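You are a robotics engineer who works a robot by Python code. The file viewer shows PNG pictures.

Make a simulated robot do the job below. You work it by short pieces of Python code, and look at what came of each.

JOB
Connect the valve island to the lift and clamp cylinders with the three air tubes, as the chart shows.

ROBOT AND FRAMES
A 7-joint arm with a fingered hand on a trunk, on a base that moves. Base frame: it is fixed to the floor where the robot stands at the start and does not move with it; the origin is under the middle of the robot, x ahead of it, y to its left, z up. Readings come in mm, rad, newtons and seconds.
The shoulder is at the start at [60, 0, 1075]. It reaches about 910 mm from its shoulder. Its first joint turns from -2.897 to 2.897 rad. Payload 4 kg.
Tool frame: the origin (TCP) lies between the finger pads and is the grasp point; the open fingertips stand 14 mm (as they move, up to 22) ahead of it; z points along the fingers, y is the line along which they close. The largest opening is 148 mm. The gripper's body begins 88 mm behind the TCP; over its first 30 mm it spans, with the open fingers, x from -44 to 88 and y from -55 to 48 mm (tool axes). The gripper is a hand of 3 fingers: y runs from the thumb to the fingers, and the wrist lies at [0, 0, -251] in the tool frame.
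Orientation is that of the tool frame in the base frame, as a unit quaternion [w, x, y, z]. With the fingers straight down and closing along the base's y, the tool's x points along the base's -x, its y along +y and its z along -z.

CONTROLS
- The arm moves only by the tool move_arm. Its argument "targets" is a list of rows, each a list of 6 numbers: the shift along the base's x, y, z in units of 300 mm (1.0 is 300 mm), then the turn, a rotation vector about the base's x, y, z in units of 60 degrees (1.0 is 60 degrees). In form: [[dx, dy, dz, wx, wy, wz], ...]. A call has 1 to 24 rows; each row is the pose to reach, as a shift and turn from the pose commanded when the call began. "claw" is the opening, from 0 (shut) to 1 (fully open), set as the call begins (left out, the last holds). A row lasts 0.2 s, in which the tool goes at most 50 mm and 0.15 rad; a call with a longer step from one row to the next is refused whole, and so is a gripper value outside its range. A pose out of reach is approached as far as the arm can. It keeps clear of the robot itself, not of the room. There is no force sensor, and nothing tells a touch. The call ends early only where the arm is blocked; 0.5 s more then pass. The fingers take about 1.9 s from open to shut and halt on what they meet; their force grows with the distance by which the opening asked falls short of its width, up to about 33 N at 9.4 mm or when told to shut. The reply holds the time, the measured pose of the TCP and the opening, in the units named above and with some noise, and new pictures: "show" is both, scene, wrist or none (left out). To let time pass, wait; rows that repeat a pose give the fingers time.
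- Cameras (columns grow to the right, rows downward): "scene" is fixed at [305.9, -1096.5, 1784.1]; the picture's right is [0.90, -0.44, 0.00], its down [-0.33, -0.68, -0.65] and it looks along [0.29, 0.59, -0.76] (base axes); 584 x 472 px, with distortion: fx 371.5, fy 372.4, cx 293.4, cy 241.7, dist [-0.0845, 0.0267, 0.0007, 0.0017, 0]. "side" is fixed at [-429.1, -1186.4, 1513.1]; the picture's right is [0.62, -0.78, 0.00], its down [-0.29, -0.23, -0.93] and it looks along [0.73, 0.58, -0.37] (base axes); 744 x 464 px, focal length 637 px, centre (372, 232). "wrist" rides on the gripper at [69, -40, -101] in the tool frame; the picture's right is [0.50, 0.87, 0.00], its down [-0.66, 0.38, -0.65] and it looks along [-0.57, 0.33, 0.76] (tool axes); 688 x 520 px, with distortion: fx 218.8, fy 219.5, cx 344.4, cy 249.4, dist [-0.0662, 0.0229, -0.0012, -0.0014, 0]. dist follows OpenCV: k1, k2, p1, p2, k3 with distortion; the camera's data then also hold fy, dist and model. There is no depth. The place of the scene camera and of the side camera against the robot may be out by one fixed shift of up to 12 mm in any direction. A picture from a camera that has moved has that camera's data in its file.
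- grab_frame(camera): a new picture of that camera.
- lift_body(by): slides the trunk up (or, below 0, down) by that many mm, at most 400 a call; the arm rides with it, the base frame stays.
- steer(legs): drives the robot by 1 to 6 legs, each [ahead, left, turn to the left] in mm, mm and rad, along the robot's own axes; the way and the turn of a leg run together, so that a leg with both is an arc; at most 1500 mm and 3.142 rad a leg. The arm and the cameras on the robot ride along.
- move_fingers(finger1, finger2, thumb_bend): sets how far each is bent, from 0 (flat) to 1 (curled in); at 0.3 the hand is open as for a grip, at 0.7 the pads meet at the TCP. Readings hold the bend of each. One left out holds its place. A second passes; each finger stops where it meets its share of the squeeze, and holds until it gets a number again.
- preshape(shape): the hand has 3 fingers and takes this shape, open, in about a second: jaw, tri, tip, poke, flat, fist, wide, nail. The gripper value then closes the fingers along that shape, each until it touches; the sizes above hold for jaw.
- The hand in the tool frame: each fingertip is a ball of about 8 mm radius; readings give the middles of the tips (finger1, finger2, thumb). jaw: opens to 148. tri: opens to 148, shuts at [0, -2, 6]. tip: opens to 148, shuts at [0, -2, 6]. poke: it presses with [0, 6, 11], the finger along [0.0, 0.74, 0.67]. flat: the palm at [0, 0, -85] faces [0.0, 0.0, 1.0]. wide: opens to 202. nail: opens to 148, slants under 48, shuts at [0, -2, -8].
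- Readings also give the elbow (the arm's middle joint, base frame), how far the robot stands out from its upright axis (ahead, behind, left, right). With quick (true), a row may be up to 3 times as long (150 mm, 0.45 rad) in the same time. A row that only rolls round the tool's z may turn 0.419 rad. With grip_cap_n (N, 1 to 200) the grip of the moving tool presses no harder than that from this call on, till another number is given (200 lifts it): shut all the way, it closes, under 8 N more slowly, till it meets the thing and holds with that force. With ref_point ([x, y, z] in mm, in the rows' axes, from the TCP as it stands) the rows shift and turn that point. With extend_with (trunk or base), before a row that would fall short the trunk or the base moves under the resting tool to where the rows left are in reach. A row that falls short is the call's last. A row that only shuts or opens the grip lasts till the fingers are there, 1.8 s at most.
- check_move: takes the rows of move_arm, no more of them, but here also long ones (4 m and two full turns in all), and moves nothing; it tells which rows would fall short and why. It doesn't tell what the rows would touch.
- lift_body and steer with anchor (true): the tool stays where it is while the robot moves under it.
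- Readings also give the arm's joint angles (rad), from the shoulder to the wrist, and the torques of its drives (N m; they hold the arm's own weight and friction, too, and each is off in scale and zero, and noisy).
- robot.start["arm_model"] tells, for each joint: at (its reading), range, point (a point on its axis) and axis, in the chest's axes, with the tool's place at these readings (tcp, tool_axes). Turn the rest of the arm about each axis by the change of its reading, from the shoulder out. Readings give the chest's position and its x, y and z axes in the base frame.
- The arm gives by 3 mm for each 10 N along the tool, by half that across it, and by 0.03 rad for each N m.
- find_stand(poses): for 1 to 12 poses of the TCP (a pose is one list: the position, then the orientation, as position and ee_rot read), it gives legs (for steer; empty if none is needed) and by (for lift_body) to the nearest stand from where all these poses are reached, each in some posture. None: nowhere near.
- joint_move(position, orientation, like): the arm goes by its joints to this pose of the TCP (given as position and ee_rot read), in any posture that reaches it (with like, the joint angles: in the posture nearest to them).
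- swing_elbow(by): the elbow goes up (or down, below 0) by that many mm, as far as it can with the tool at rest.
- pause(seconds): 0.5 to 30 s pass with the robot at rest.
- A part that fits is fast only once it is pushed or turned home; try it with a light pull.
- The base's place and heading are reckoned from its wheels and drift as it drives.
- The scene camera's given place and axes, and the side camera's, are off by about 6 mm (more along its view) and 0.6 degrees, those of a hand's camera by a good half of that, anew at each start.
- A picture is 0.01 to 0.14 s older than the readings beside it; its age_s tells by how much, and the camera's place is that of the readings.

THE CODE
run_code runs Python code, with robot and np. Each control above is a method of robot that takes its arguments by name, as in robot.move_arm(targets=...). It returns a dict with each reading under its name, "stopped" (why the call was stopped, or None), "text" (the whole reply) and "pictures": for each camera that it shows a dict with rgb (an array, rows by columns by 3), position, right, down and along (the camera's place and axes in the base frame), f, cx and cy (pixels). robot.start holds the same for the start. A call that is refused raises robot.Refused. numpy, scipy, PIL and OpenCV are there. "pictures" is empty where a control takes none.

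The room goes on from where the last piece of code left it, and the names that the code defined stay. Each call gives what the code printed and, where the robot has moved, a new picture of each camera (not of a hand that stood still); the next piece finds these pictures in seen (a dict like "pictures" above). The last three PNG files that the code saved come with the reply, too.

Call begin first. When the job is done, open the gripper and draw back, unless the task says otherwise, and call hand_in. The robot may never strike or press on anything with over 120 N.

Request:
begin()

```text
The code runs in /workdir/runs/start0.
time_s: 0.0
position: [155.1, -281.0, 1204.9]
ee_rot: [0.0, 0.0, 1.0, 0.0]
opening: 147.9
shape: jaw
bend: [0.3, 0.3, 0.3]
fingertips: [[71.4, 40.7, 6.1], [-70.6, 41.1, 5.2], [0.1, -82.0, 5.7]]
joint angles: [-0.501, -0.723, -0.941, 1.733, -0.586, 1.836, -2.042]
joint torques: [0.08, 7.19, 4.49, -5.28, -0.01, -0.01, 0.03]
elbow: [-106.5, -122.9, 1340.2]
trunk travel left (down, up): [-510.0, 80.0]
robot x, y, heading: [-0.5, -1.1, 0.002]
stands out: [261.0, 285.0, 316.0, 372.0]
chest position: [0.2, -0.2, 1075.1]
chest axes: [[1.0, 0.0, 0.0001], [0.0, 1.0, 0.0], [-0.0001, 0.0, 1.0]]
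at 0 s; pictures: scene, wrist, side
```

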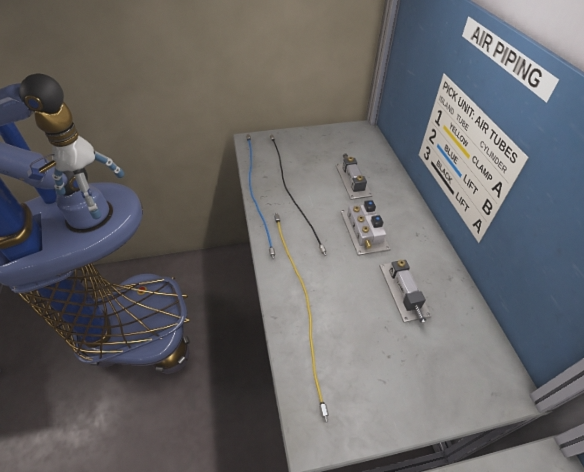

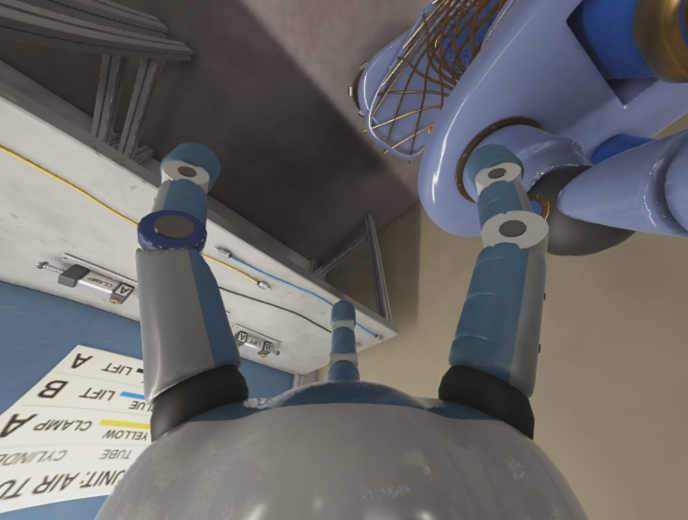

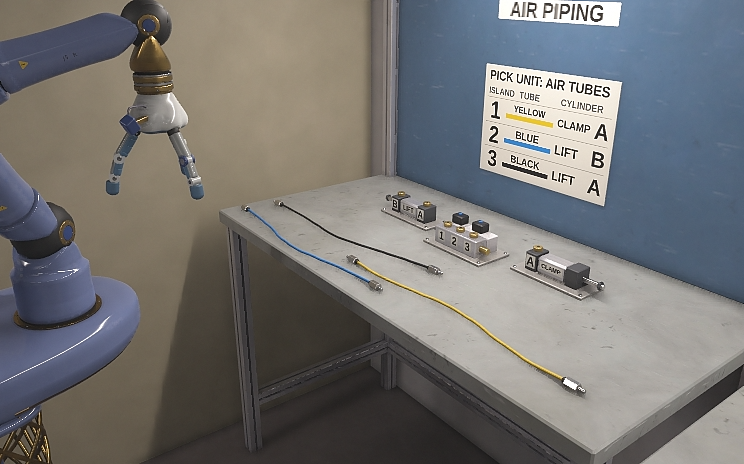

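```python
import cv2, json
from PIL import Image
print(robot.start.keys())
print(robot.start['arm_model'])
for k,v in robot.start['pictures'].items():
    print(k,{a:b for a,b in v.items() if a!='rgb'})
def crop(p,box,s,name):
    im=Image.fromarray(np.asarray(p['rgb']).astype(np.uint8)).crop(box)
    im=im.resize((int(im.width*s),int(im.height*s)),Image.BICUBIC); im.save(name)
P0=robot.start['pictures']
crop(P0['side'],(360,170,620,310),5,'a.png')
crop(P0['scene'],(230,120,450,340),5,'b.png')
crop(P0['side'],(220,180,420,310),6,'c.png')
```

```text
dict_keys(['stopped', 'text', 'time_s', 'position', 'ee_rot', 'opening', 'shape', 'bend', 'fingertips', 'joint angles', 'joint torques', 'elbow', 'trunk travel left (down, up)', 'robot x, y, heading', 'stands out', 'chest position', 'chest axes', 'pictures', 'arm_model'])
{'at': [-0.50161, -0.72274, -0.94161, 1.73311, -0.5873, 1.83696, -2.04273], 'range': [[-2.86234, 2.86234], [-1.46608, 2.05949], [-2.56563, 2.56563], [0.03491, 2.56563], [-2.86234, 2.86234], [-2.00713, 2.00713], [-3.00197, 3.00197]], 'point': [[60.1, 0.0, -161.7], [60.1, 0.0, 0.2], [1.5, -32.1, 75.9], [-106.8, -125.2, 266.9], [-34.2, -185.0, 323.4], [154.8, -281.4, 381.2], [154.8, -281.4, 311.2]], 'axis': [[-0.0001, 0.0, -1.0], [-0.4808, 0.8768, 0.0], [-0.58, -0.318, 0.75], [0.2487, 0.8076, 0.5348], [0.8593, -0.4388, 0.2629], [0.4547, 0.8906, 0.0002], [0.0, 0.0002, -1.0]], 'slides': [False, False, False, False, False, False, False], 'tcp': [154.8, -281.4, 130.5], 'tool_axes': [[-1.0, 0.0001, 0.0], [0.0001, 1.0, 0.0002], [0.0, 0.0002, -1.0]]}
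scene {'position': array([  305.9, -1096.5,  1784.1]), 'right': array([ 0.8972, -0.4416,  0.    ]), 'down': array([-0.3346, -0.6799, -0.6525]), 'along': array([ 0.2881,  0.5854, -0.7578]), 'f': 371.5, 'cx': 293.4, 'cy': 241.7, 'fy': 372.4, 'dist': array([-0.0845,  0.0267,  0.0007,  0.0017,  0.    ]), 'model': 'radial', 'age_s': 0.072}
wrist {'position': array([  85.1, -322.9, 1306.4]), 'right': array([-0.5006,  0.8657, -0.0009]), 'down': array([0.6547, 0.3792, 0.6539]), 'along': array([ 0.5664,  0.3267, -0.7566]), 'f': 218.8, 'cx': 344.4, 'cy': 249.4, 'fy': 219.5, 'dist': array([-0.0662,  0.0229, -0.0012, -0.0014,  0.    ]), 'model': 'radial', 'age_s': 0.028}
side {'position': array([ -429.1, -1186.4,  1513.1]), 'right': array([ 0.6224, -0.7827,  0.    ]), 'down': array([-0.2898, -0.2304, -0.929 ]), 'along': array([ 0.7271,  0.5781, -0.3702]), 'f': 637.4, 'cx': 372.0, 'cy': 232.0, 'age_s': 0.087}
at 0 s; pictures: a.png, b.png, c.png
```

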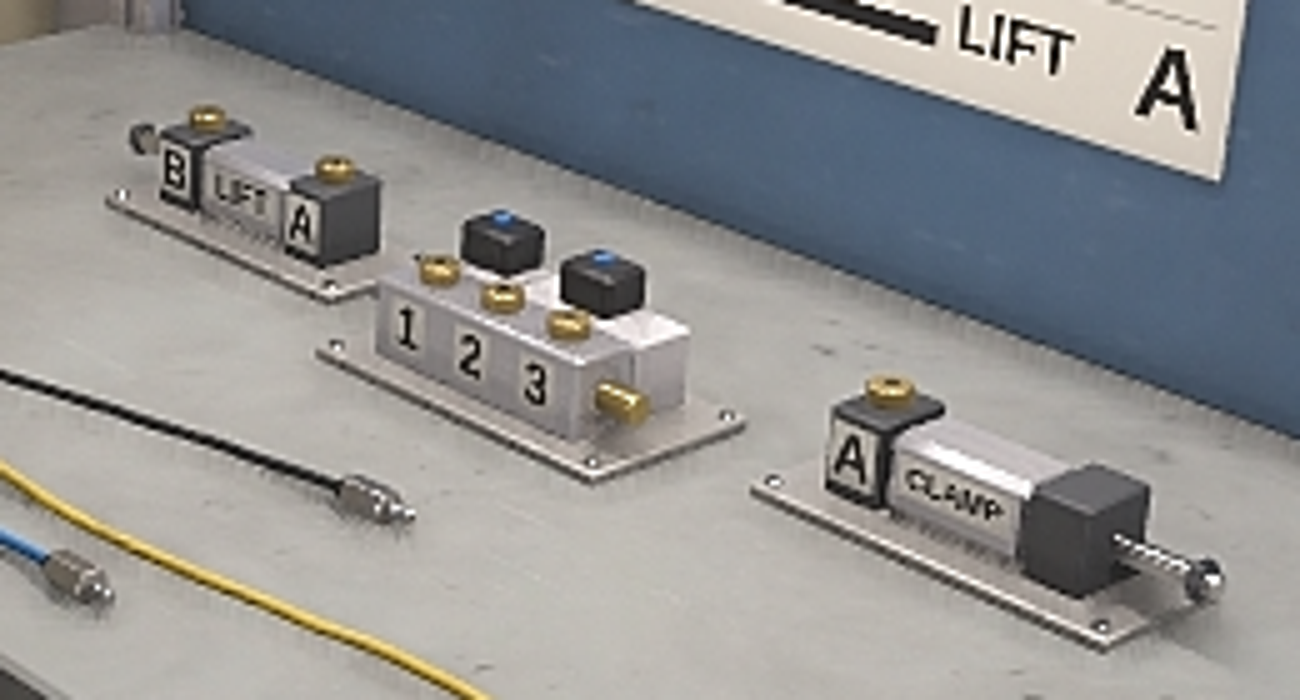

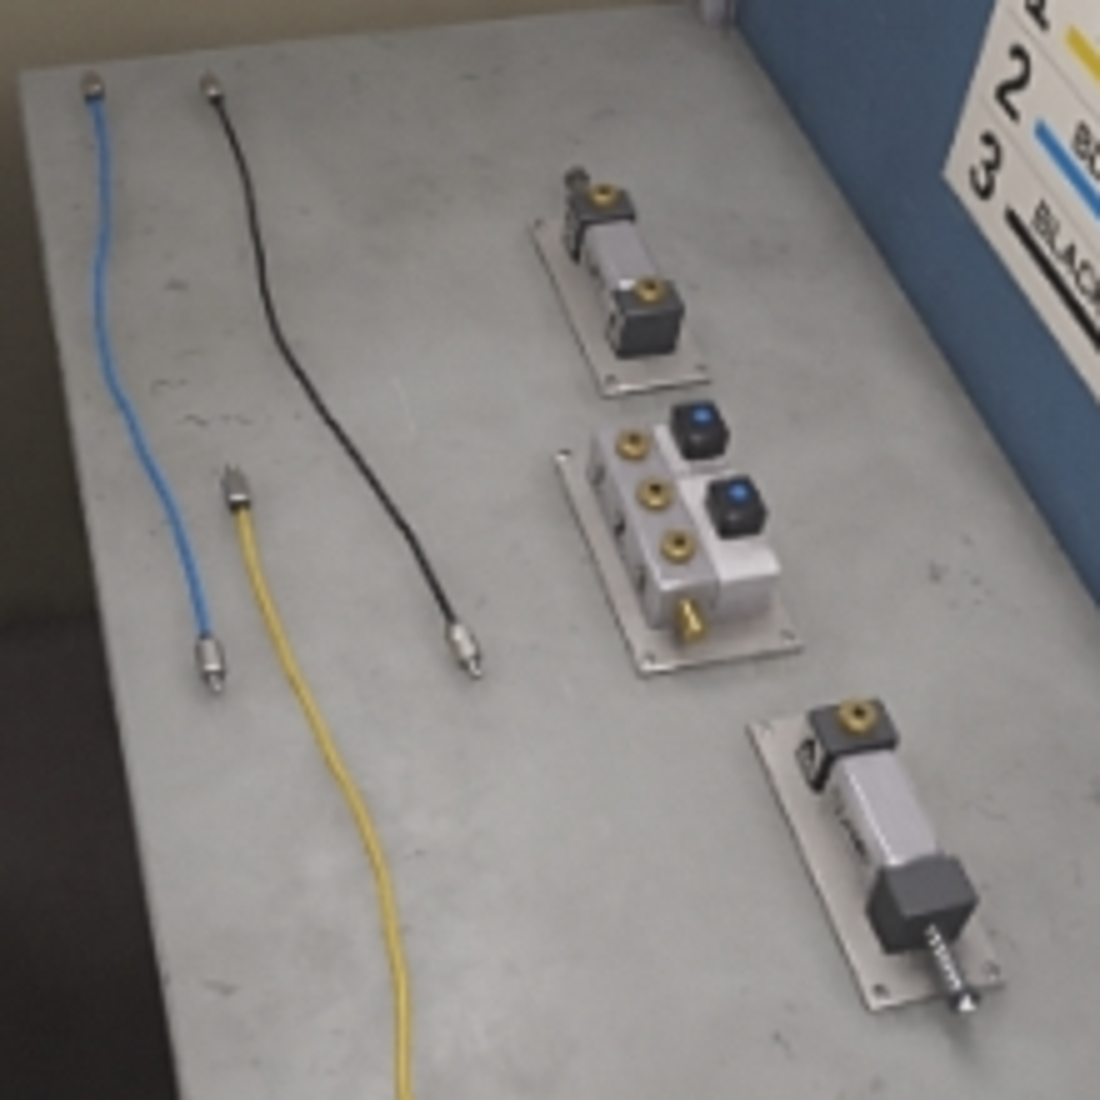

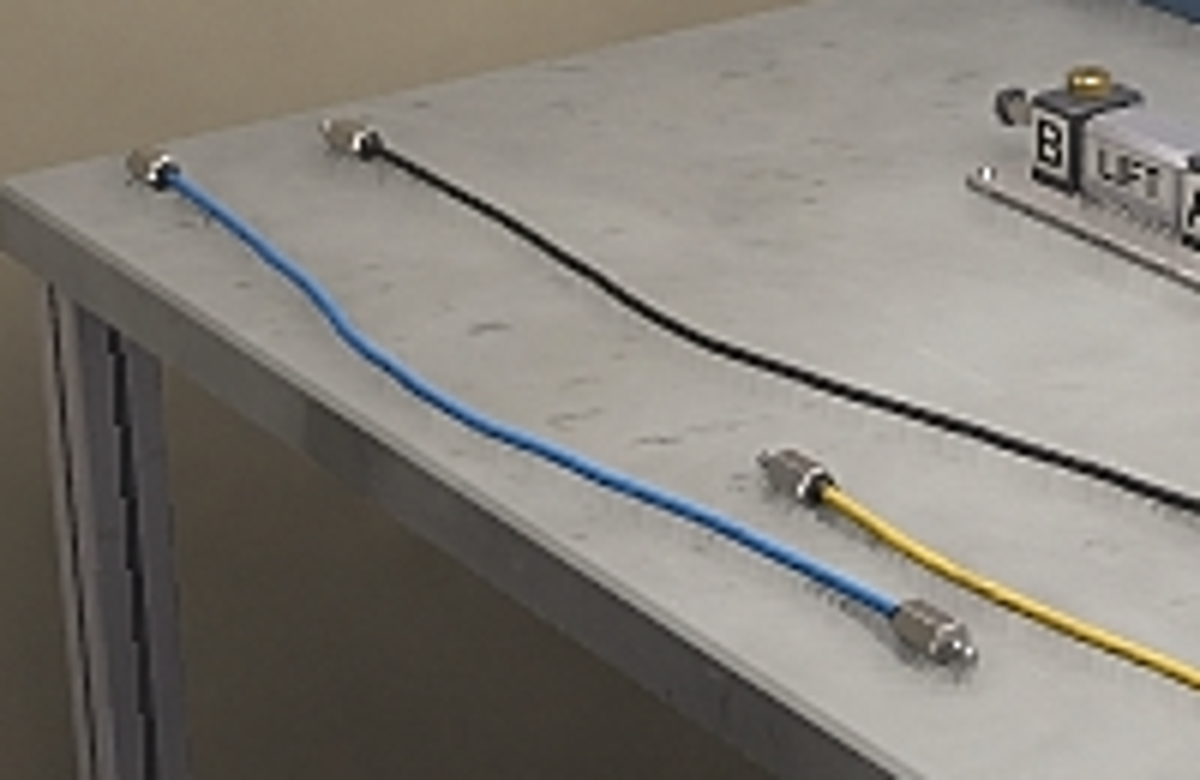

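```python
from scipy.spatial.transform import Rotation as Rot
def Kd(p):
    K=np.array([[p['f'],0,p['cx']],[0,p.get('fy',p['f']),p['cy']],[0,0,1.]])
    d=np.array(p.get('dist',np.zeros(5)),float)
    return K,d
def Rc(p): return np.array([p['right'],p['down'],p['along']],float)
def ray(p,uv):
    K,d=Kd(p)
    x=cv2.undistortPointsIter(np.array([[uv]],float),K,d,None,None,(3,100,1e-9))[0,0]
    v=Rc(p).T@np.array([x[0],x[1],1]); return np.array(p['position'],float),v/np.linalg.norm(v)
def proj(p,X):
    K,d=Kd(p); X=np.atleast_2d(np.array(X,float))
    Y=(X-p['position'])@Rc(p).T
    return cv2.projectPoints(Y,np.zeros(3),np.zeros(3),K,d)[0][:,0]
def tri(obs):
    A=np.zeros((3,3));b=np.zeros(3);rs=[]
    for p,uv in obs:
        o,v=ray(p,uv);M=np.eye(3)-np.outer(v,v);A+=M;b+=M@o;rs.append((o,M))
    X=np.linalg.solve(A,b)
    return X,[round(float(np.linalg.norm(M@(X-o))),1) for o,M in rs]
def onz(p,uv,z):
    o,v=ray(p,uv); return o+v*(z-o[2])/v[2]
def un(box,s,u,v): return (box[0]+(u+.5)/s-.5,box[1]+(v+.5)/s-.5)
A=lambda u,v:un((360,170),5,u,v);B=lambda u,v:un((230,120),5,u,v);C=lambda u,v:un((220,180),6,u,v)
pts={'LB':(A(207,115),B(604,193)),'LA':(A(335,165),B(650,288)),'1':(A(439,266),B(633,442)),'2':(A(502,293),B(655,491)),'3':(A(569,321),B(678,543)),'CA':(A(890,386),B(858,713)),
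'blue far':(C(152,167),B(93,87)),'black far':(C(350,137),B(211,86)),'blue near':(C(930,632),B(210,657)),'yel far':(C(797,475),B(236,490)),'black near':(A(368,499),B(463,643)),'corner':(C(2,185),B(20,73)),
'plate':(A(592,478),B(642,672)),'yel near':((571,384),(324,410)),'corner2':((601,449),(290,474))}
for k,(a,b) in pts.items():
    X,e=tri([(P0['side'],a),(P0['scene'],b)]);print(k,X.round(1),e)
```

```text
LB [1008.2 -154.6  930.5] [3.0, 3.0]
LA [ 976.8 -265.7  932. ] [3.3, 3.3]
1 [ 880.1 -394.4  931.7] [3.1, 3.1]
2 [ 868.7 -438.6  931.2] [3.1, 3.1]
3 [ 856.6 -483.7  931.4] [2.9, 2.9]
CA [ 875.6 -643.6  932.9] [3.5, 3.5]
blue far [737.9 224.1 877.1] [1.3, 1.3]
black far [828.7 178.1 878.2] [1.2, 1.2]
blue near [ 571.4 -399.6  878.4] [1.3, 1.3]
yel far [ 646.5 -272.9  879.7] [2.3, 2.3]
black near [ 720.  -458.5  878.4] [2.6, 2.6]
corner [693.2 287.1 866.8] [0.3, 0.3]
plate [ 810.7 -526.8  875.9] [3.0, 3.0]
yel near [ 484.5 -890.9  878.6] [3.2, 3.2]
corner2 [ 355.5 -982.1  881. ] [3.1, 3.1]
at 0 s; pictures: none, as the robot has not moved
```

```python
Z6=[0,0,0,0,0,0]
def show(r,keys=('time_s','position','ee_rot','opening','bend','fingertips','stopped')):
    print({k:r.get(k) for k in keys})
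ims=[]
for c in (0.4,0.25,0.15,0.08):
    r=robot.move_arm(targets=[Z6]*3,claw=c,show='both'); show(r,('opening','bend','fingertips'))
    s=robot.grab_frame(camera='side')['pictures']['side']
    ims.append((np.array(r['pictures']['wrist']['rgb']),np.array(s['rgb'])))
Image.fromarray(np.hstack([cv2.resize(b[70:230,90:220],None,fx=3,fy=3,interpolation=cv2.INTER_CUBIC) for a,b in ims])).save('a.png')
Image.fromarray(np.vstack([np.hstack([ims[0][0],ims[1][0]]),np.hstack([ims[2][0],ims[3][0]])])).save('b.png')
print(r['text'])
```

```text
{'opening': 58.0, 'bend': [0.54, 0.54, 0.54], 'fingertips': [[32.2, 17.6, 6.5], [-31.7, 18.0, 5.7], [0.2, -37.6, 6.1]]}
{'opening': 36.6, 'bend': [0.6, 0.6, 0.6], 'fingertips': [[23.5, 13.3, 5.8], [-23.1, 12.7, 6.4], [0.5, -26.6, 6.0]]}
{'opening': 20.2, 'bend': [0.65, 0.65, 0.64], 'fingertips': [[16.1, 9.5, 6.6], [-15.6, 8.8, 6.6], [0.0, -18.2, 6.4]]}
{'opening': 12.3, 'bend': [0.67, 0.67, 0.66], 'fingertips': [[12.6, 6.9, 5.8], [-12.8, 7.0, 6.1], [0.9, -14.5, 5.5]]}
time_s: 6.8
position: [155.1, -281.0, 1204.9]
ee_rot: [0.0, 0.0, 1.0, 0.0]
opening: 12.3
shape: jaw
bend: [0.67, 0.67, 0.66]
fingertips: [[12.6, 6.9, 5.8], [-12.8, 7.0, 6.1], [0.9, -14.5, 5.5]]
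joint angles: [-0.501, -0.723, -0.941, 1.733, -0.586, 1.836, -2.042]
joint torques: [0.16, 6.85, 4.42, -5.29, 0.01, 0.02, 0.04]
elbow: [-106.5, -122.9, 1340.2]
joints allow a turn about the tool's z of: [5.76, -1.047]
trunk travel left (down, up): [-510.0, 80.0]
robot x, y, heading: [-0.5, -1.1, 0.002]
stands out: [261.0, 285.0, 316.0, 341.0]
chest position: [0.2, -0.2, 1075.1]
chest axes: [[1.0, 0.0, 0.0001], [0.0, 1.0, 0.0], [-0.0001, 0.0, 1.0]]
at 7 s; pictures: scene, wrist, side, a.png, b.png
```

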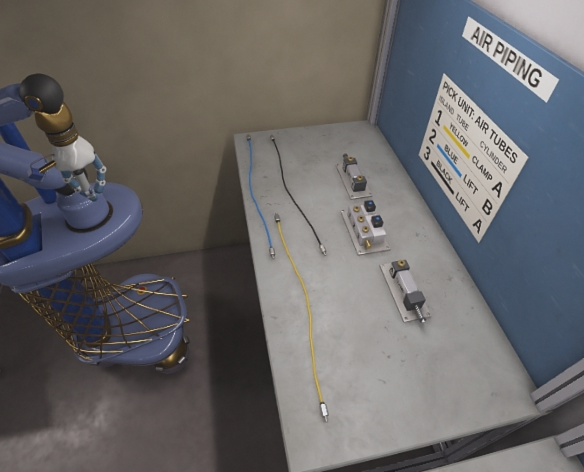

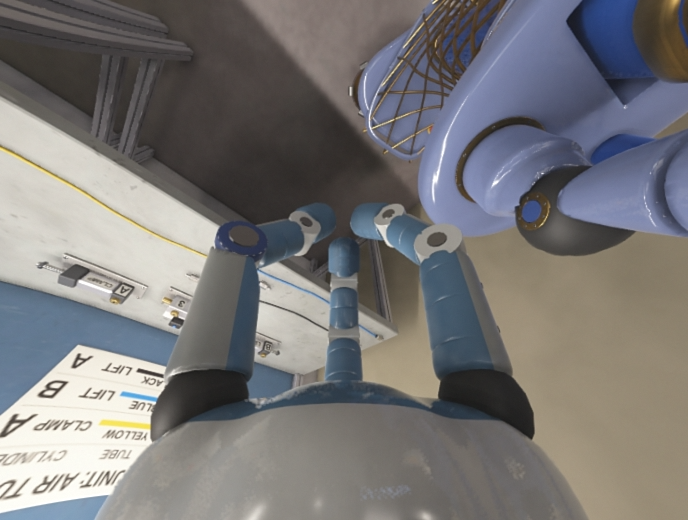

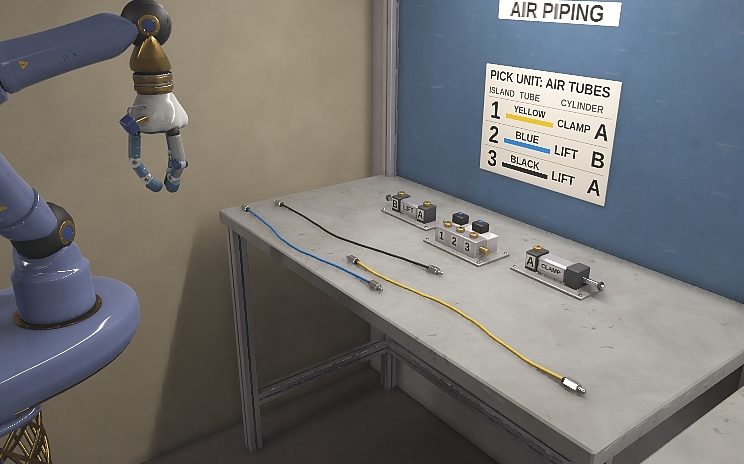

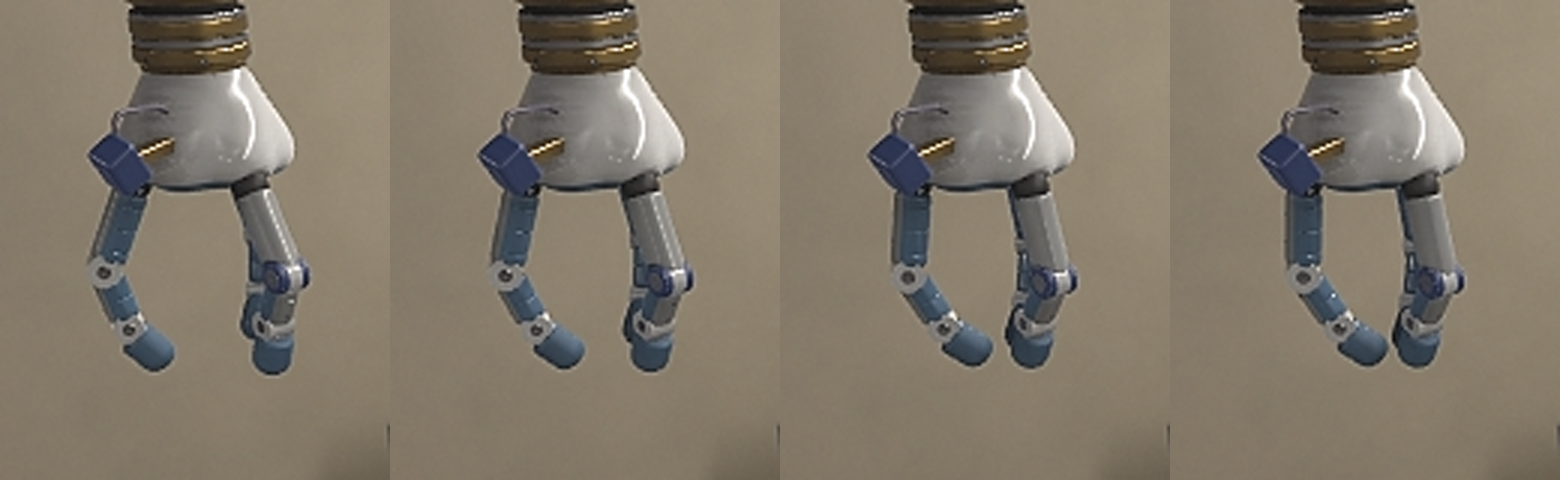

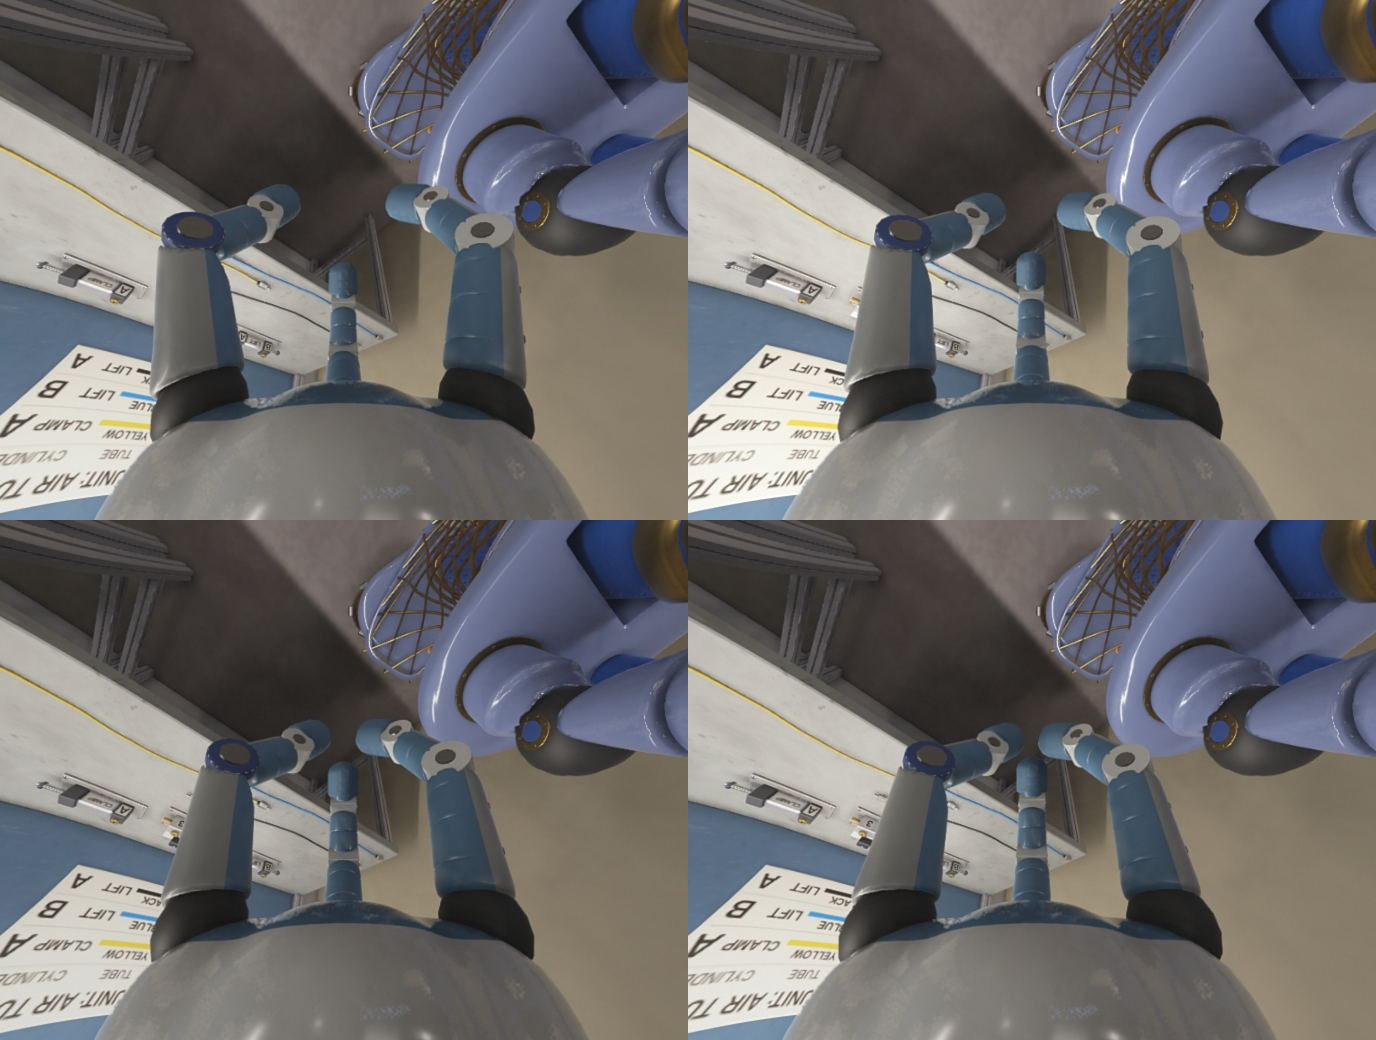

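```python
TH=np.radians(-14.9)
U=np.array([np.cos(TH),np.sin(TH),0]);V=np.array([-np.sin(TH),np.cos(TH),0]);Zv=np.array([0,0,1.])
RT=np.array([U,V,Zv]).T
def W(u,v,z): return RT@np.array([u,v,z],float)
def T(X): return np.asarray(X)@RT
r=robot.steer(legs=[[0,0,float(TH)],[255,-130,0]])
print(r['text'])
def q2R(q): return Rot.from_quat([q[1],q[2],q[3],q[0]]).as_matrix()
def R2q(R):
    q=Rot.from_matrix(R).as_quat(); return [float(q[3]),float(q[0]),float(q[1]),float(q[2])]
```

```text
time_s: 10.2
position: [290.3, -504.2, 1204.7]
ee_rot: [0.0, 0.13, 0.991, 0.0]
opening: 12.8
shape: jaw
bend: [0.67, 0.67, 0.66]
fingertips: [[12.6, 6.9, 5.8], [-12.8, 7.0, 6.1], [0.9, -14.5, 5.5]]
joint angles: [-0.501, -0.723, -0.941, 1.733, -0.586, 1.838, -2.042]
joint torques: [0.17, 6.87, 4.57, -5.15, -0.02, -0.01, 0.03]
elbow: [78.6, -285.1, 1342.4]
trunk travel left (down, up): [-510.0, 80.0]
robot x, y, heading: [209.8, -193.0, -0.263]
stands out: [261.0, 348.0, 316.0, 341.0]
chest position: [212.3, -193.6, 1074.1]
chest axes: [[0.9659, -0.259, 0.0002], [0.259, 0.9659, -0.0001], [-0.0002, 0.0001, 1.0]]
at 10 s; pictures: scene, wrist, side
```

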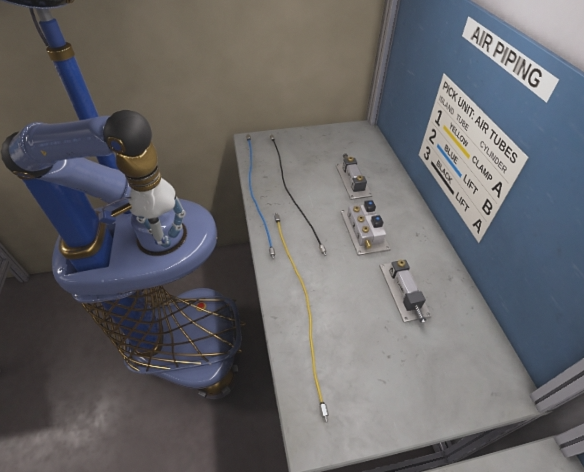

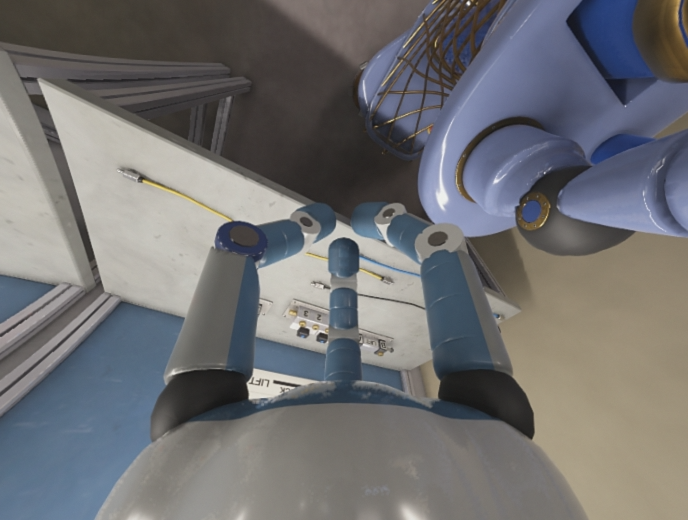

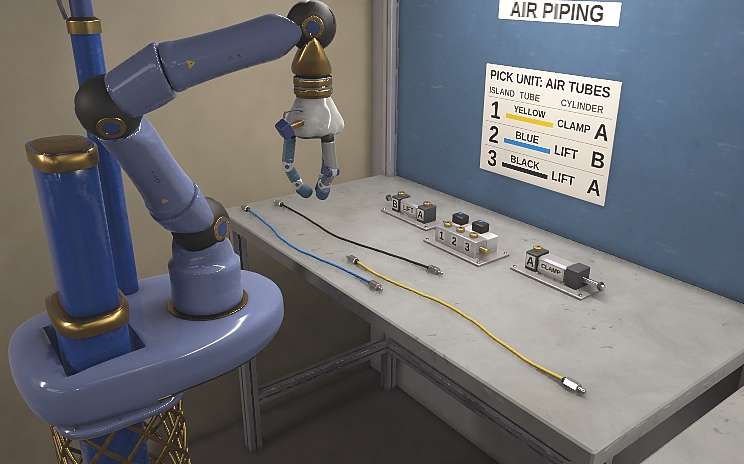

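```python
class S: pass
st=S(); st.p=T(r['position']); st.R=RT.T@q2R(r['ee_rot']); st.r=r
def meas(r=None):
    r=r or st.r
    return T(r['position']),RT.T@q2R(r['ee_rot'])
def rows_for(way,p0,R0):
    return [[float(a) for a in np.r_[RT@(p-p0)/300,RT@Rot.from_matrix(R@R0.T).as_rotvec()/(np.pi/3)]] for p,R in way]
def interp(p0,R0,p1,R1,mm,rad):
    w=Rot.from_matrix(R1@R0.T).as_rotvec()
    n=int(max(1,np.ceil(np.linalg.norm(p1-p0)/mm),np.ceil(np.linalg.norm(w)/rad)))
    return [(p0+(p1-p0)*k/n,Rot.from_rotvec(w*k/n).as_matrix()@R0) for k in range(1,n+1)]
def follow(way,**kw):
    i=0
    while i<len(way):
        # chunks of at most 24 rows and under 2.5 rad
        j=i
        while j<len(way) and j-i<24 and np.linalg.norm(Rot.from_matrix(way[j][1]@st.R.T).as_rotvec())<2.5: j+=1
        ch=way[i:j]
        r=robot.move_arm(targets=rows_for(ch,st.p,st.R),**kw); st.r=r; kw.pop('claw',None)
        if r['stopped']:
            print('STOPPED',r['stopped']); print(r['text']); st.p,st.R=meas(r); raise RuntimeError('stopped')
        st.p,st.R=ch[-1][0].copy(),ch[-1][1].copy(); i=j
        pm,Rm=meas(r)
        if np.linalg.norm(pm-st.p)>12: print('OFF',(pm-st.p).round(1)); print(r['text']); raise RuntimeError('off')
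    return r
def goto(p=None,R=None,mm=30,rad=0.1,**kw):
    p=st.p if p is None else np.array(p,float); R=st.R if R is None else R
    return follow(interp(st.p,st.R,p,R,mm,rad),**kw)
def check(p,R):
    way=interp(st.p,st.R,np.array(p,float),R,60,0.25)[:24]
    return robot.check_move(targets=rows_for(way,st.p,st.R))['text']
def rz(d): return Rot.from_euler('z',d,degrees=True).as_matrix()
def rx(d): return Rot.from_euler('x',d,degrees=True).as_matrix()
def ry(d): return Rot.from_euler('y',d,degrees=True).as_matrix()
RD=np.diag([-1.,1,-1])
def status():
    r=st.r;p,R=meas()
    print('t',r['time_s'],'p',p.round(1),'err',(p-st.p).round(1),'rot err deg',np.degrees(Rot.from_matrix(R@st.R.T).as_rotvec()).round(2),'\n q',r['joint angles'],'elbow',T(r['elbow']).round(0),'\n open',r['opening'],r['bend'],r['fingertips'])
SH={}
def snap(name,cam='wrist'):
    r=robot.grab_frame(camera=cam); p=dict(r['pictures'][cam]); p['rgb']=np.array(p['rgb']).astype(np.uint8)
    if 'position' in r: st.r=r
    for k in('position','right','down','along'): p[k]=T(p[k])
    p['tp'],p['tR']=meas(); p['tips']=np.array(st.r['fingertips']); p['cmd']=(st.p.copy(),st.R.copy()); SH[name]=p; return p
print(check((900,-230,1020),RD))
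goto((700,-300,1150),RD,claw=1.0); goto((930,-210,1010),RD); status()
p=snap('s1'); print(st.r['text']); print({a:b for a,b in p.items() if a!='rgb'})
crop(p,(170,100,520,380),4,'a.png')
```

```text
every row is in reach
fingertips at the last pose, as now bent (base frame): [[800.0, -444.0, 1015.0], [823.0, -450.0, 1015.0], [806.0, -468.0, 1015.0]]
t 15.8 p [ 929.5 -211.9 1009.5] err [-0.5 -1.9 -0.5] rot err deg [-0.11 -0.01 -0.05] 
 q [-2.723, -1.077, -2.15, 0.682, -0.831, 1.634, -1.433] elbow [ 604. -228. 1219.] 
 open 147.3 [0.3, 0.3, 0.3] [[70.7, 41.2, 6.3], [-71.3, 41.0, 5.7], [-0.2, -81.7, 6.0]]
time_s: 15.8
position: [843.8, -443.8, 1009.5]
ee_rot: [0.0, 0.13, 0.991, -0.001]
opening: 147.3
shape: jaw
bend: [0.3, 0.3, 0.3]
fingertips: [[70.7, 41.2, 6.3], [-71.3, 41.0, 5.7], [-0.2, -81.7, 6.0]]
joint angles: [-2.723, -1.077, -2.15, 0.682, -0.831, 1.634, -1.433]
joint torques: [0.0, 20.07, 3.78, -4.68, -0.03, 0.08, 0.01]
elbow: [525.1, -376.0, 1218.8]
joints allow a turn about the tool's z of: [4.538, -1.571]
trunk travel left (down, up): [-510.0, 80.0]
robot x, y, heading: [209.5, -192.8, -0.263]
stands out: [757.0, 348.0, 316.0, 318.0]
chest position: [213.5, -193.7, 1074.1]
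chest axes: [[0.9659, -0.259, -0.0001], [0.259, 0.9659, 0.0], [0.0001, 0.0, 1.0]]
{'position': array([ 858.26462385, -252.8125698 , 1111.7       ]), 'right': array([-0.49819849,  0.86705047,  0.0009    ]), 'down': array([0.65656993, 0.37648455, 0.6536    ]), 'along': array([ 0.56627022,  0.32617389, -0.7569    ]), 'f': 218.8, 'cx': 344.4, 'cy': 249.4, 'fy': 219.5, 'dist': array([-0.0662,  0.0229, -0.0012, -0.0014,  0.    ]), 'model': 'radial', 'age_s': 0.026, 'tp': array([ 929.54366933, -211.90905314, 1009.5       ]), 'tR': array([[-9.99999632e-01,  8.17863886e-04,  2.58642714e-04],
       [ 8.17349097e-04,  9.99997697e-01, -1.98423186e-03],
       [-2.60264950e-04, -1.98401973e-03, -9.99997998e-01]]), 'tips': array([[ 70.7,  41.2,   6.3],
       [-71.3,  41. ,   5.7],
       [ -0.2, -81.7,   6. ]]), 'cmd': (array([ 930., -210., 1010.]), array([[-1.00000000e+00,  5.74831352e-19,  0.00000000e+00],
       [-5.74831352e-19,  1.00000000e+00,  0.00000000e+00],
       [ 0.00000000e+00,  0.00000000e+00, -1.00000000e+00]]))}
at 16 s; pictures: scene, wrist, side, a.png
```

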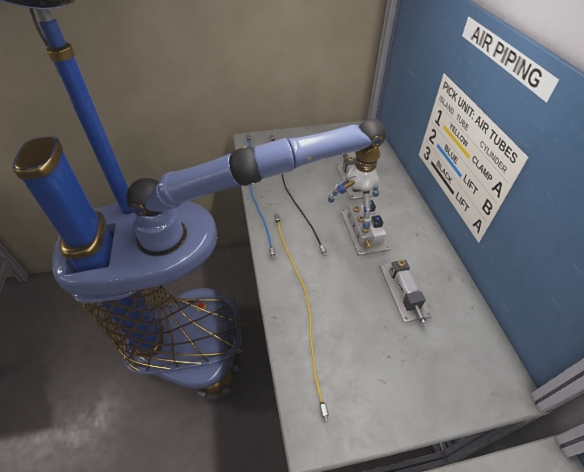

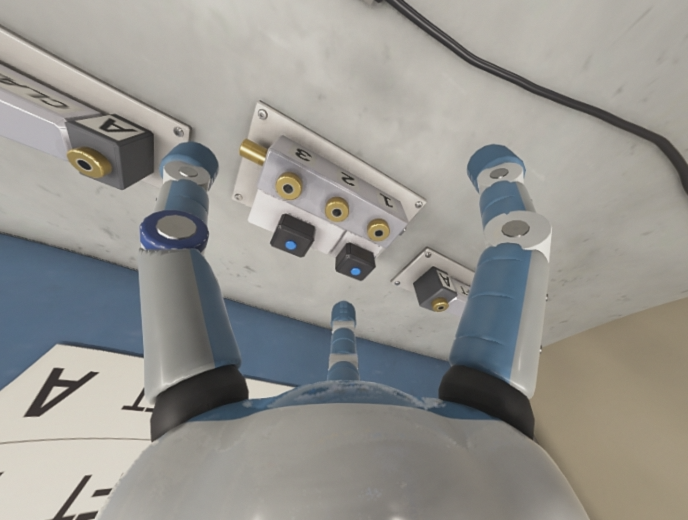

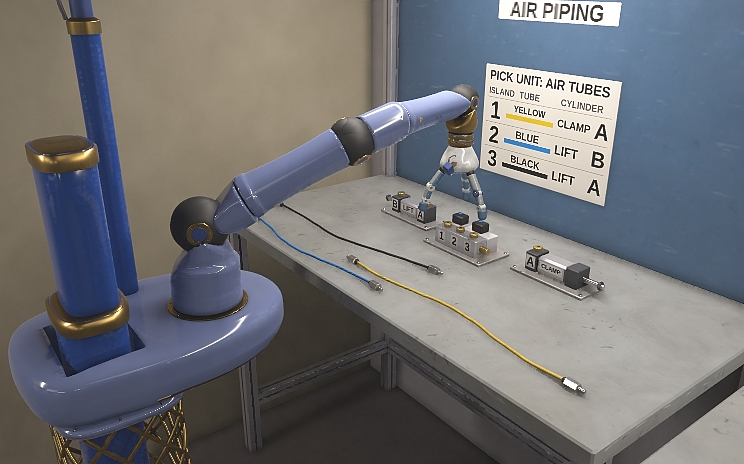

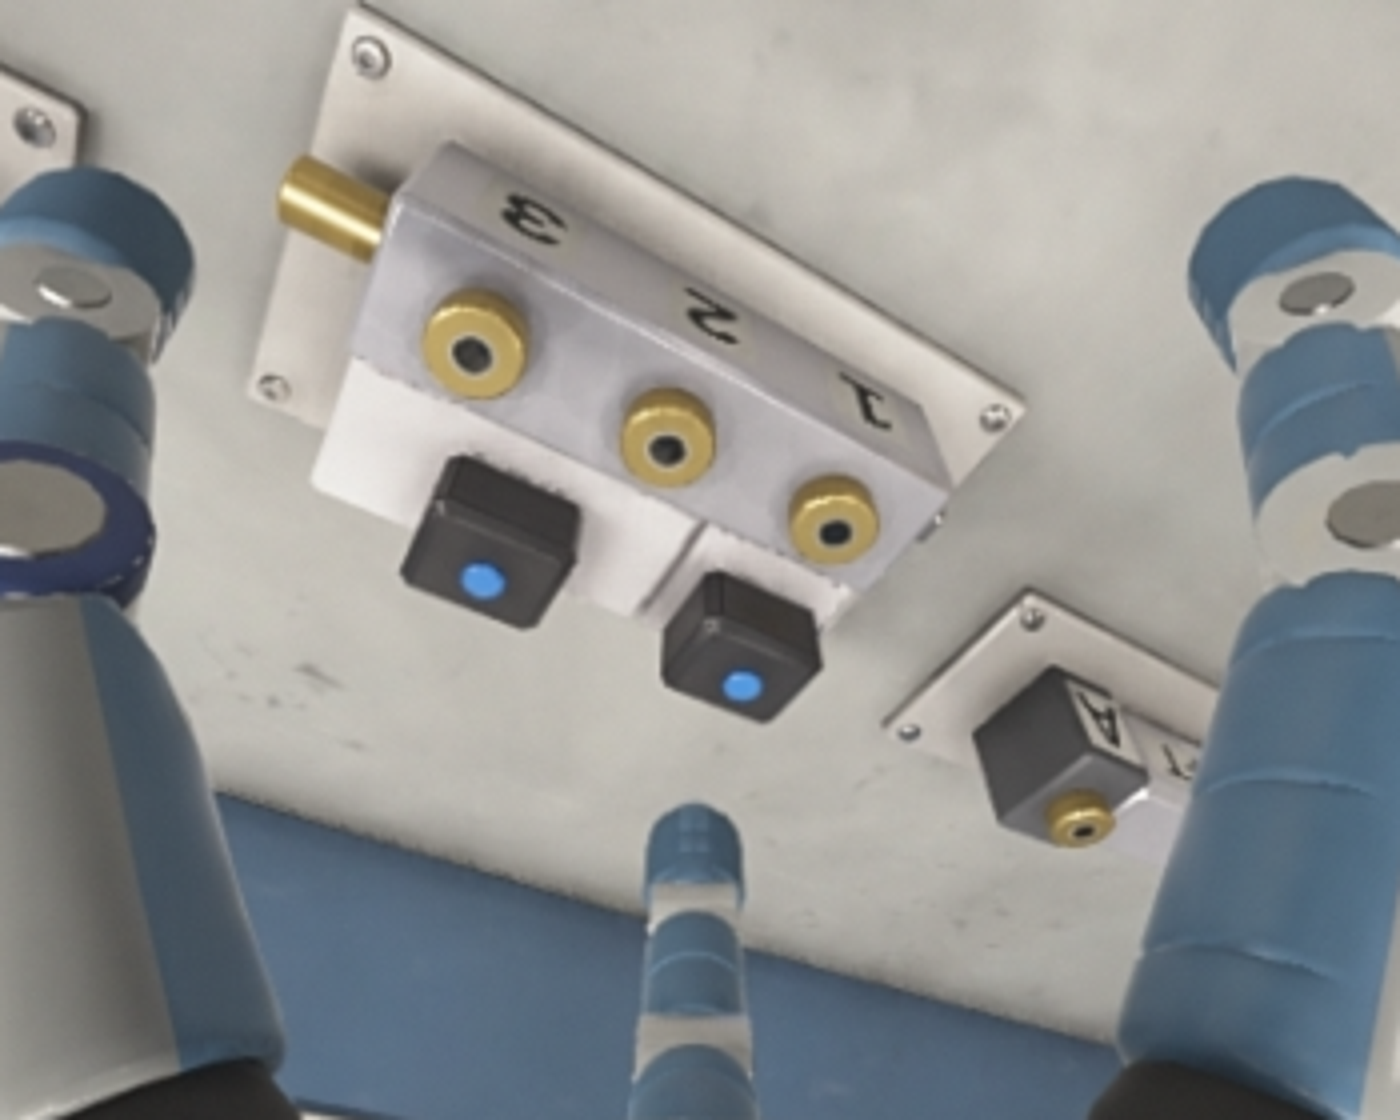

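```python
from scipy.optimize import least_squares
AM=robot.start['arm_model']; Q0=np.array(AM['at']);QR=np.array(AM['range']);AP=np.array(AM['point']);AX=np.array(AM['axis']);AX/=np.linalg.norm(AX,axis=1)[:,None]
def fk(q,r=None):
    r=r or st.r
    R=np.eye(3);t=np.zeros(3);pts=[]
    for i in range(7):
        pts.append(R@AP[i]+t)
        Ri=Rot.from_rotvec(AX[i]*(q[i]-Q0[i])).as_matrix()
        t=t+R@(AP[i]-Ri@AP[i]);R=R@Ri
    Cc=np.array(r['chest axes']).T;c=np.array(r['chest position'])
    f=lambda x:T(Cc@x+c)
    return f(R@np.array(AM['tcp'])+t),RT.T@Cc@R@np.array(AM['tool_axes']).T,[f(x) for x in pts]
def ik(p,R,q0,w=1.0):
    def f(q):
        a,b,_=fk(q); return np.r_[(a-p),200*Rot.from_matrix(b@R.T).as_rotvec(),w*(q-q0)*np.array([1,1,3,1,1,1,.3])]
    s=least_squares(f,np.clip(q0,QR[:,0]+.02,QR[:,1]-.02),bounds=(QR[:,0]+.01,QR[:,1]-.01))
    return s.x,np.linalg.norm(s.fun[:6])
print(fk(st.r['joint angles'])[0],meas()[0])
def Rpick(az,el):
    # stem points along azimuth az (deg from +u); hand el degrees above the table, thumb on top
    return rz(az+90)@rx(-(90-el))@RD
def Rins(az,beta):
    # plug upright, hand leaning towards azimuth az
    return rz(az+90)@rx(beta)@RD
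print(Rpick(-90,35).round(2),Rins(180,30).round(2))
qn=np.array([0,0.6,0,1.3,0,1.2,0.])
for nm,p,R in [('home',(700,-200,1100),RD),('homeb',(700,-200,1100),Rins(180,0)),('ins2',(952,-200,955),Rins(180,30)),('insLB',(1013,110,955),Rins(180,30)),('insCA',(1013,-397,955),Rins(180,30)),('bn',(655,-239,880),Rpick(-90,35)),('bf',(655,406,880),Rpick(90,35)),('kn',(813,-258,880),Rpick(-90,35)),('yf',(695,-97,880),Rpick(90,35)),('yn',(697,-736,880),Rpick(-90,35))]:
    best=[]
    for q7 in (-1.5,1.5):
        q0=qn.copy();q0[6]=q7; q,e=ik(np.array(p,float),R,q0); best.append((round(e,1),q.round(2),fk(q)[2][3].round(0)))
    print(nm,*best)
```

```text
[ 930.06386894 -212.39615822 1010.57119018] [ 929.54366933 -211.90905314 1009.5       ]
[[-1.    0.    0.  ]
 [ 0.    0.57 -0.82]
 [ 0.   -0.82 -0.57]] [[ 0.    0.87  0.5 ]
 [ 1.   -0.   -0.  ]
 [ 0.    0.5  -0.87]]
home (np.float64(0.0), array([ 0.16,  0.1 , -0.02,  1.76,  0.  ,  1.29, -1.75]), array([ 384., -144., 1406.])) (np.float64(0.0), array([ 0.16,  0.1 , -0.01,  1.76,  0.  ,  1.29, -1.75]), array([ 384., -144., 1406.]))
homeb (np.float64(0.0), array([ 0.16,  0.1 , -0.02,  1.76,  0.  ,  1.29, -0.18]), array([ 384., -144., 1406.])) (np.float64(0.0), array([ 0.16,  0.1 , -0.01,  1.76,  0.  ,  1.29, -0.18]), array([ 384., -144., 1406.]))
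ins2 (np.float64(0.0), array([ 0.13,  0.63, -0.  ,  1.54,  0.16,  0.45, -0.25]), array([ 542., -162., 1325.])) (np.float64(0.0), array([ 0.14,  0.63,  0.02,  1.54,  0.13,  0.45, -0.23]), array([ 542., -165., 1325.]))
insLB (np.float64(0.0), array([-0.41,  0.98, -0.02,  0.88, -0.25,  0.81,  0.53]), array([ 592.,  -14., 1230.])) (np.float64(0.0), array([-0.4 ,  0.98, -0.  ,  0.88, -0.27,  0.81,  0.54]), array([ 593.,  -15., 1230.]))
insCA (np.float64(0.0), array([ 0.43,  1.03,  0.01,  0.79,  0.27,  0.86, -0.57]), array([ 595., -262., 1216.])) (np.float64(0.0), array([ 0.44,  1.03,  0.02,  0.79,  0.26,  0.86, -0.56]), array([ 595., -263., 1216.]))
bn (np.float64(0.0), array([-0.3 ,  0.63, -0.01,  2.23, -1.12,  1.06, -0.31]), array([ 535.,  -66., 1324.])) (np.float64(0.0), array([-0.29,  0.63, -0.01,  2.23, -1.12,  1.06, -0.31]), array([ 535.,  -68., 1324.]))
bf (np.float64(0.0), array([-0.72,  0.82,  0.08,  1.76,  1.85,  0.61,  0.65]), array([ 519.,   48., 1277.])) (np.float64(0.0), array([-0.73,  0.82,  0.07,  1.76,  1.85,  0.62,  0.66]), array([ 518.,   49., 1277.]))
kn (np.float64(0.0), array([-0.2 ,  0.88, -0.06,  1.63, -1.03,  1.15, -0.71]), array([ 593.,  -78., 1262.])) (np.float64(0.0), array([-0.2 ,  0.87, -0.05,  1.63, -1.04,  1.15, -0.7 ]), array([ 593.,  -80., 1262.]))
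yf (np.float64(0.0), array([0.42, 0.72, 0.  , 2.  , 0.94, 1.17, 0.42]), array([ 543., -235., 1304.])) (np.float64(0.0), array([0.43, 0.72, 0.01, 2.  , 0.94, 1.17, 0.42]), array([ 543., -236., 1304.]))
yn (np.float64(0.0), array([ 0.73,  0.99, -0.12,  1.39, -1.54,  0.54, -1.01]), array([ 537., -336., 1230.])) (np.float64(0.0), array([ 0.73,  0.99, -0.12,  1.39, -1.54,  0.54, -1.01]), array([ 537., -336., 1230.]))
at 16 s; pictures: none, as the robot has not moved
```

```python
def jmove(p,R,like):
    r=robot.joint_move(position=[float(a) for a in RT@np.array(p,float)],orientation=R2q(RT@R),like=[float(a) for a in like]); st.r=r
    if r['stopped']: print('STOPPED',r['text']); st.p,st.R=meas(r)
    else: st.p,st.R=np.array(p,float),R
    return r
goto((760,-200,1150),RD)
q,e=ik(np.array((700,-200,1150.)),Rins(180,0),qn)
r=jmove((700,-200,1150),Rins(180,0),q); status()
```

```text
t 21.8 p [ 698.7 -199.5 1150.2] err [-1.3  0.5  0.2] rot err deg [ 0.11 -0.23  0.11] 
 q [0.054, 0.086, -0.133, 1.62, 0.014, 1.435, -0.19] elbow [ 378. -141. 1408.] 
 open 147.3 [0.3, 0.3, 0.3] [[70.7, 41.2, 6.3], [-71.3, 41.0, 5.7], [-0.2, -81.7, 6.0]]
at 22 s; pictures: scene, wrist, side
```

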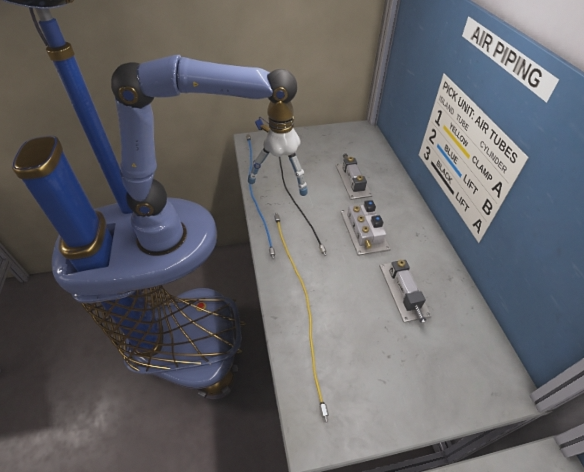

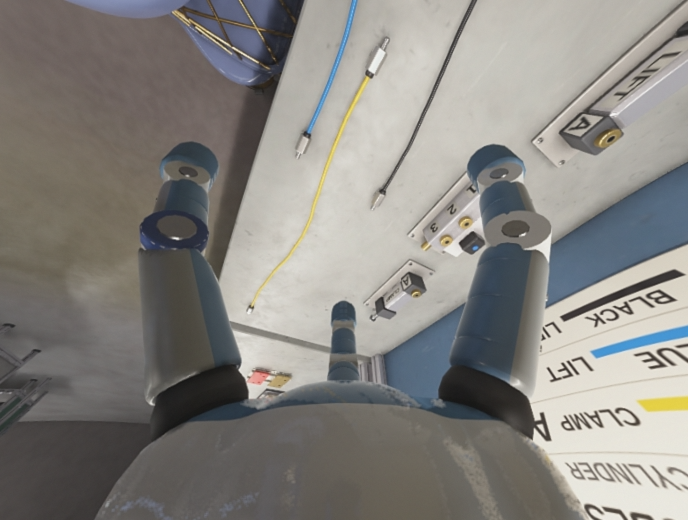

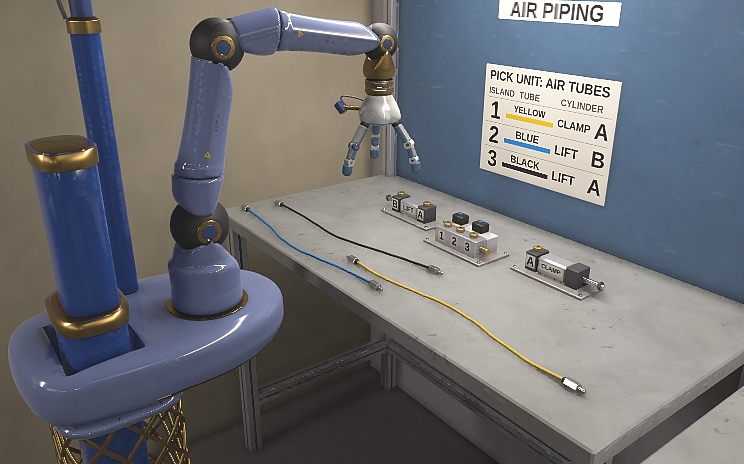

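```python
views=[((920,-200,1000),180,0),((940,-200,1005),180,25),((900,-160,1000),150,15),((920,-220,1000),110,10),((900,-200,1000),60,0),((920,-230,1005),220,15),((915,-210,1000),270,0),((940,-230,1010),250,20),
((1000,-397,1000),210,25),((990,-390,1000),150,25),((1000,-5,1000),210,25),((990,0,1000),150,25),((995,110,1000),150,25),((1000,105,1000),200,25)]
for i,(p,az,b) in enumerate(views):
    goto(p,Rins(az,b),mm=35,rad=0.13); robot.pause(seconds=0.5); s=snap('c%d'%i)
    print(i,(s['tp']-st.p).round(1),st.r['joint angles'])
def mont(names,box,sc,n,fn):
    t=[cv2.resize(SH[k]['rgb'][box[1]:box[3],box[0]:box[2]],None,fx=sc,fy=sc,interpolation=cv2.INTER_CUBIC) for k in names]
    while len(t)%n: t.append(t[0]*0)
    Image.fromarray(np.vstack([np.hstack(t[i:i+n]) for i in range(0,len(t),n)])).save(fn)
mont(['c%d'%i for i in range(14)],(150,80,540,340),1,4,'a.png')
```

```text
0 [0.6 0.2 0.1] [0.11, 0.888, -0.002, 0.815, 0.002, 1.44, -0.113]
1 [-0.2  0.4 -0.6] [0.152, 0.583, 0.035, 1.422, 0.054, 0.709, -0.164]
2 [-0.6  1.  -0.1] [-0.143, 0.595, -0.201, 1.384, -0.023, 0.942, 0.524]
3 [-0.4  0.6 -0.4] [-0.08, 0.829, -0.34, 0.976, 0.103, 1.285, 1.051]
4 [0.2 0.  0.9] [-0.094, 0.826, -0.438, 0.998, 0.325, 1.377, 1.817]
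5 [-1.  -0.2  0.6] [0.365, 0.742, 0.22, 1.115, 0.063, 1.14, -0.939]
6 [0.2 0.9 0.7] [0.251, 0.878, 0.288, 0.862, -0.222, 1.426, -1.609]
7 [-0.1  0.1 -0.2] [0.415, 0.984, 0.37, 0.686, 0.038, 1.457, -1.442]
OFF [-29.7  79.4   3.7]
time_s: 43.8
position: [856.0, -556.4, 1003.7]
ee_rot: [0.094, 0.46, 0.866, 0.172]
opening: 147.3
shape: jaw
bend: [0.3, 0.3, 0.3]
fingertips: [[70.7, 41.2, 6.3], [-71.3, 41.0, 5.7], [-0.2, -81.7, 6.0]]
joint angles: [0.442, 1.236, 0.311, 0.204, 0.075, 1.571, -1.21]
joint torques: [-0.36, -21.52, 0.89, -6.5, 0.31, -0.23, 0.06]
elbow: [527.6, -412.0, 1156.3]
out of reach, approached as far as the arm can: row 4 (row 4: the arm is stretched; short by 27.0 mm and 0.105 rad)
joints allow a turn about the tool's z of: [4.189, -1.745]
trunk travel left (down, up): [-510.0, 80.0]
robot x, y, heading: [209.5, -192.8, -0.263]
stands out: [807.0, 348.0, 316.0, 318.0]
chest position: [212.6, -192.1, 1077.7]
chest axes: [[0.9659, -0.2589, 0.0], [0.2589, 0.9659, -0.0001], [0.0, 0.0001, 1.0]]
Traceback (most recent call last):
  File "code8", line 5, in <module>
    goto(p,Rins(az,b),mm=35,rad=0.13); robot.pause(seconds=0.5); s=snap('c%d'%i)
    ~~~~^^^^^^^^^^^^^^^^^^^^^^^^^^^^^
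  File "code5", line 29, in goto
    return follow(interp(st.p,st.R,p,R,mm,rad),**kw)
  File "code5", line 25, in follow
    if np.linalg.norm(pm-st.p)>12: print('OFF',(pm-st.p).round(1)); print(r['text']); raise RuntimeError('off')
                                                                                      ^^^^^^^^^^^^^^^^^^^^^^^^^
RuntimeError: off
at 44 s; pictures: scene, wrist, side
```

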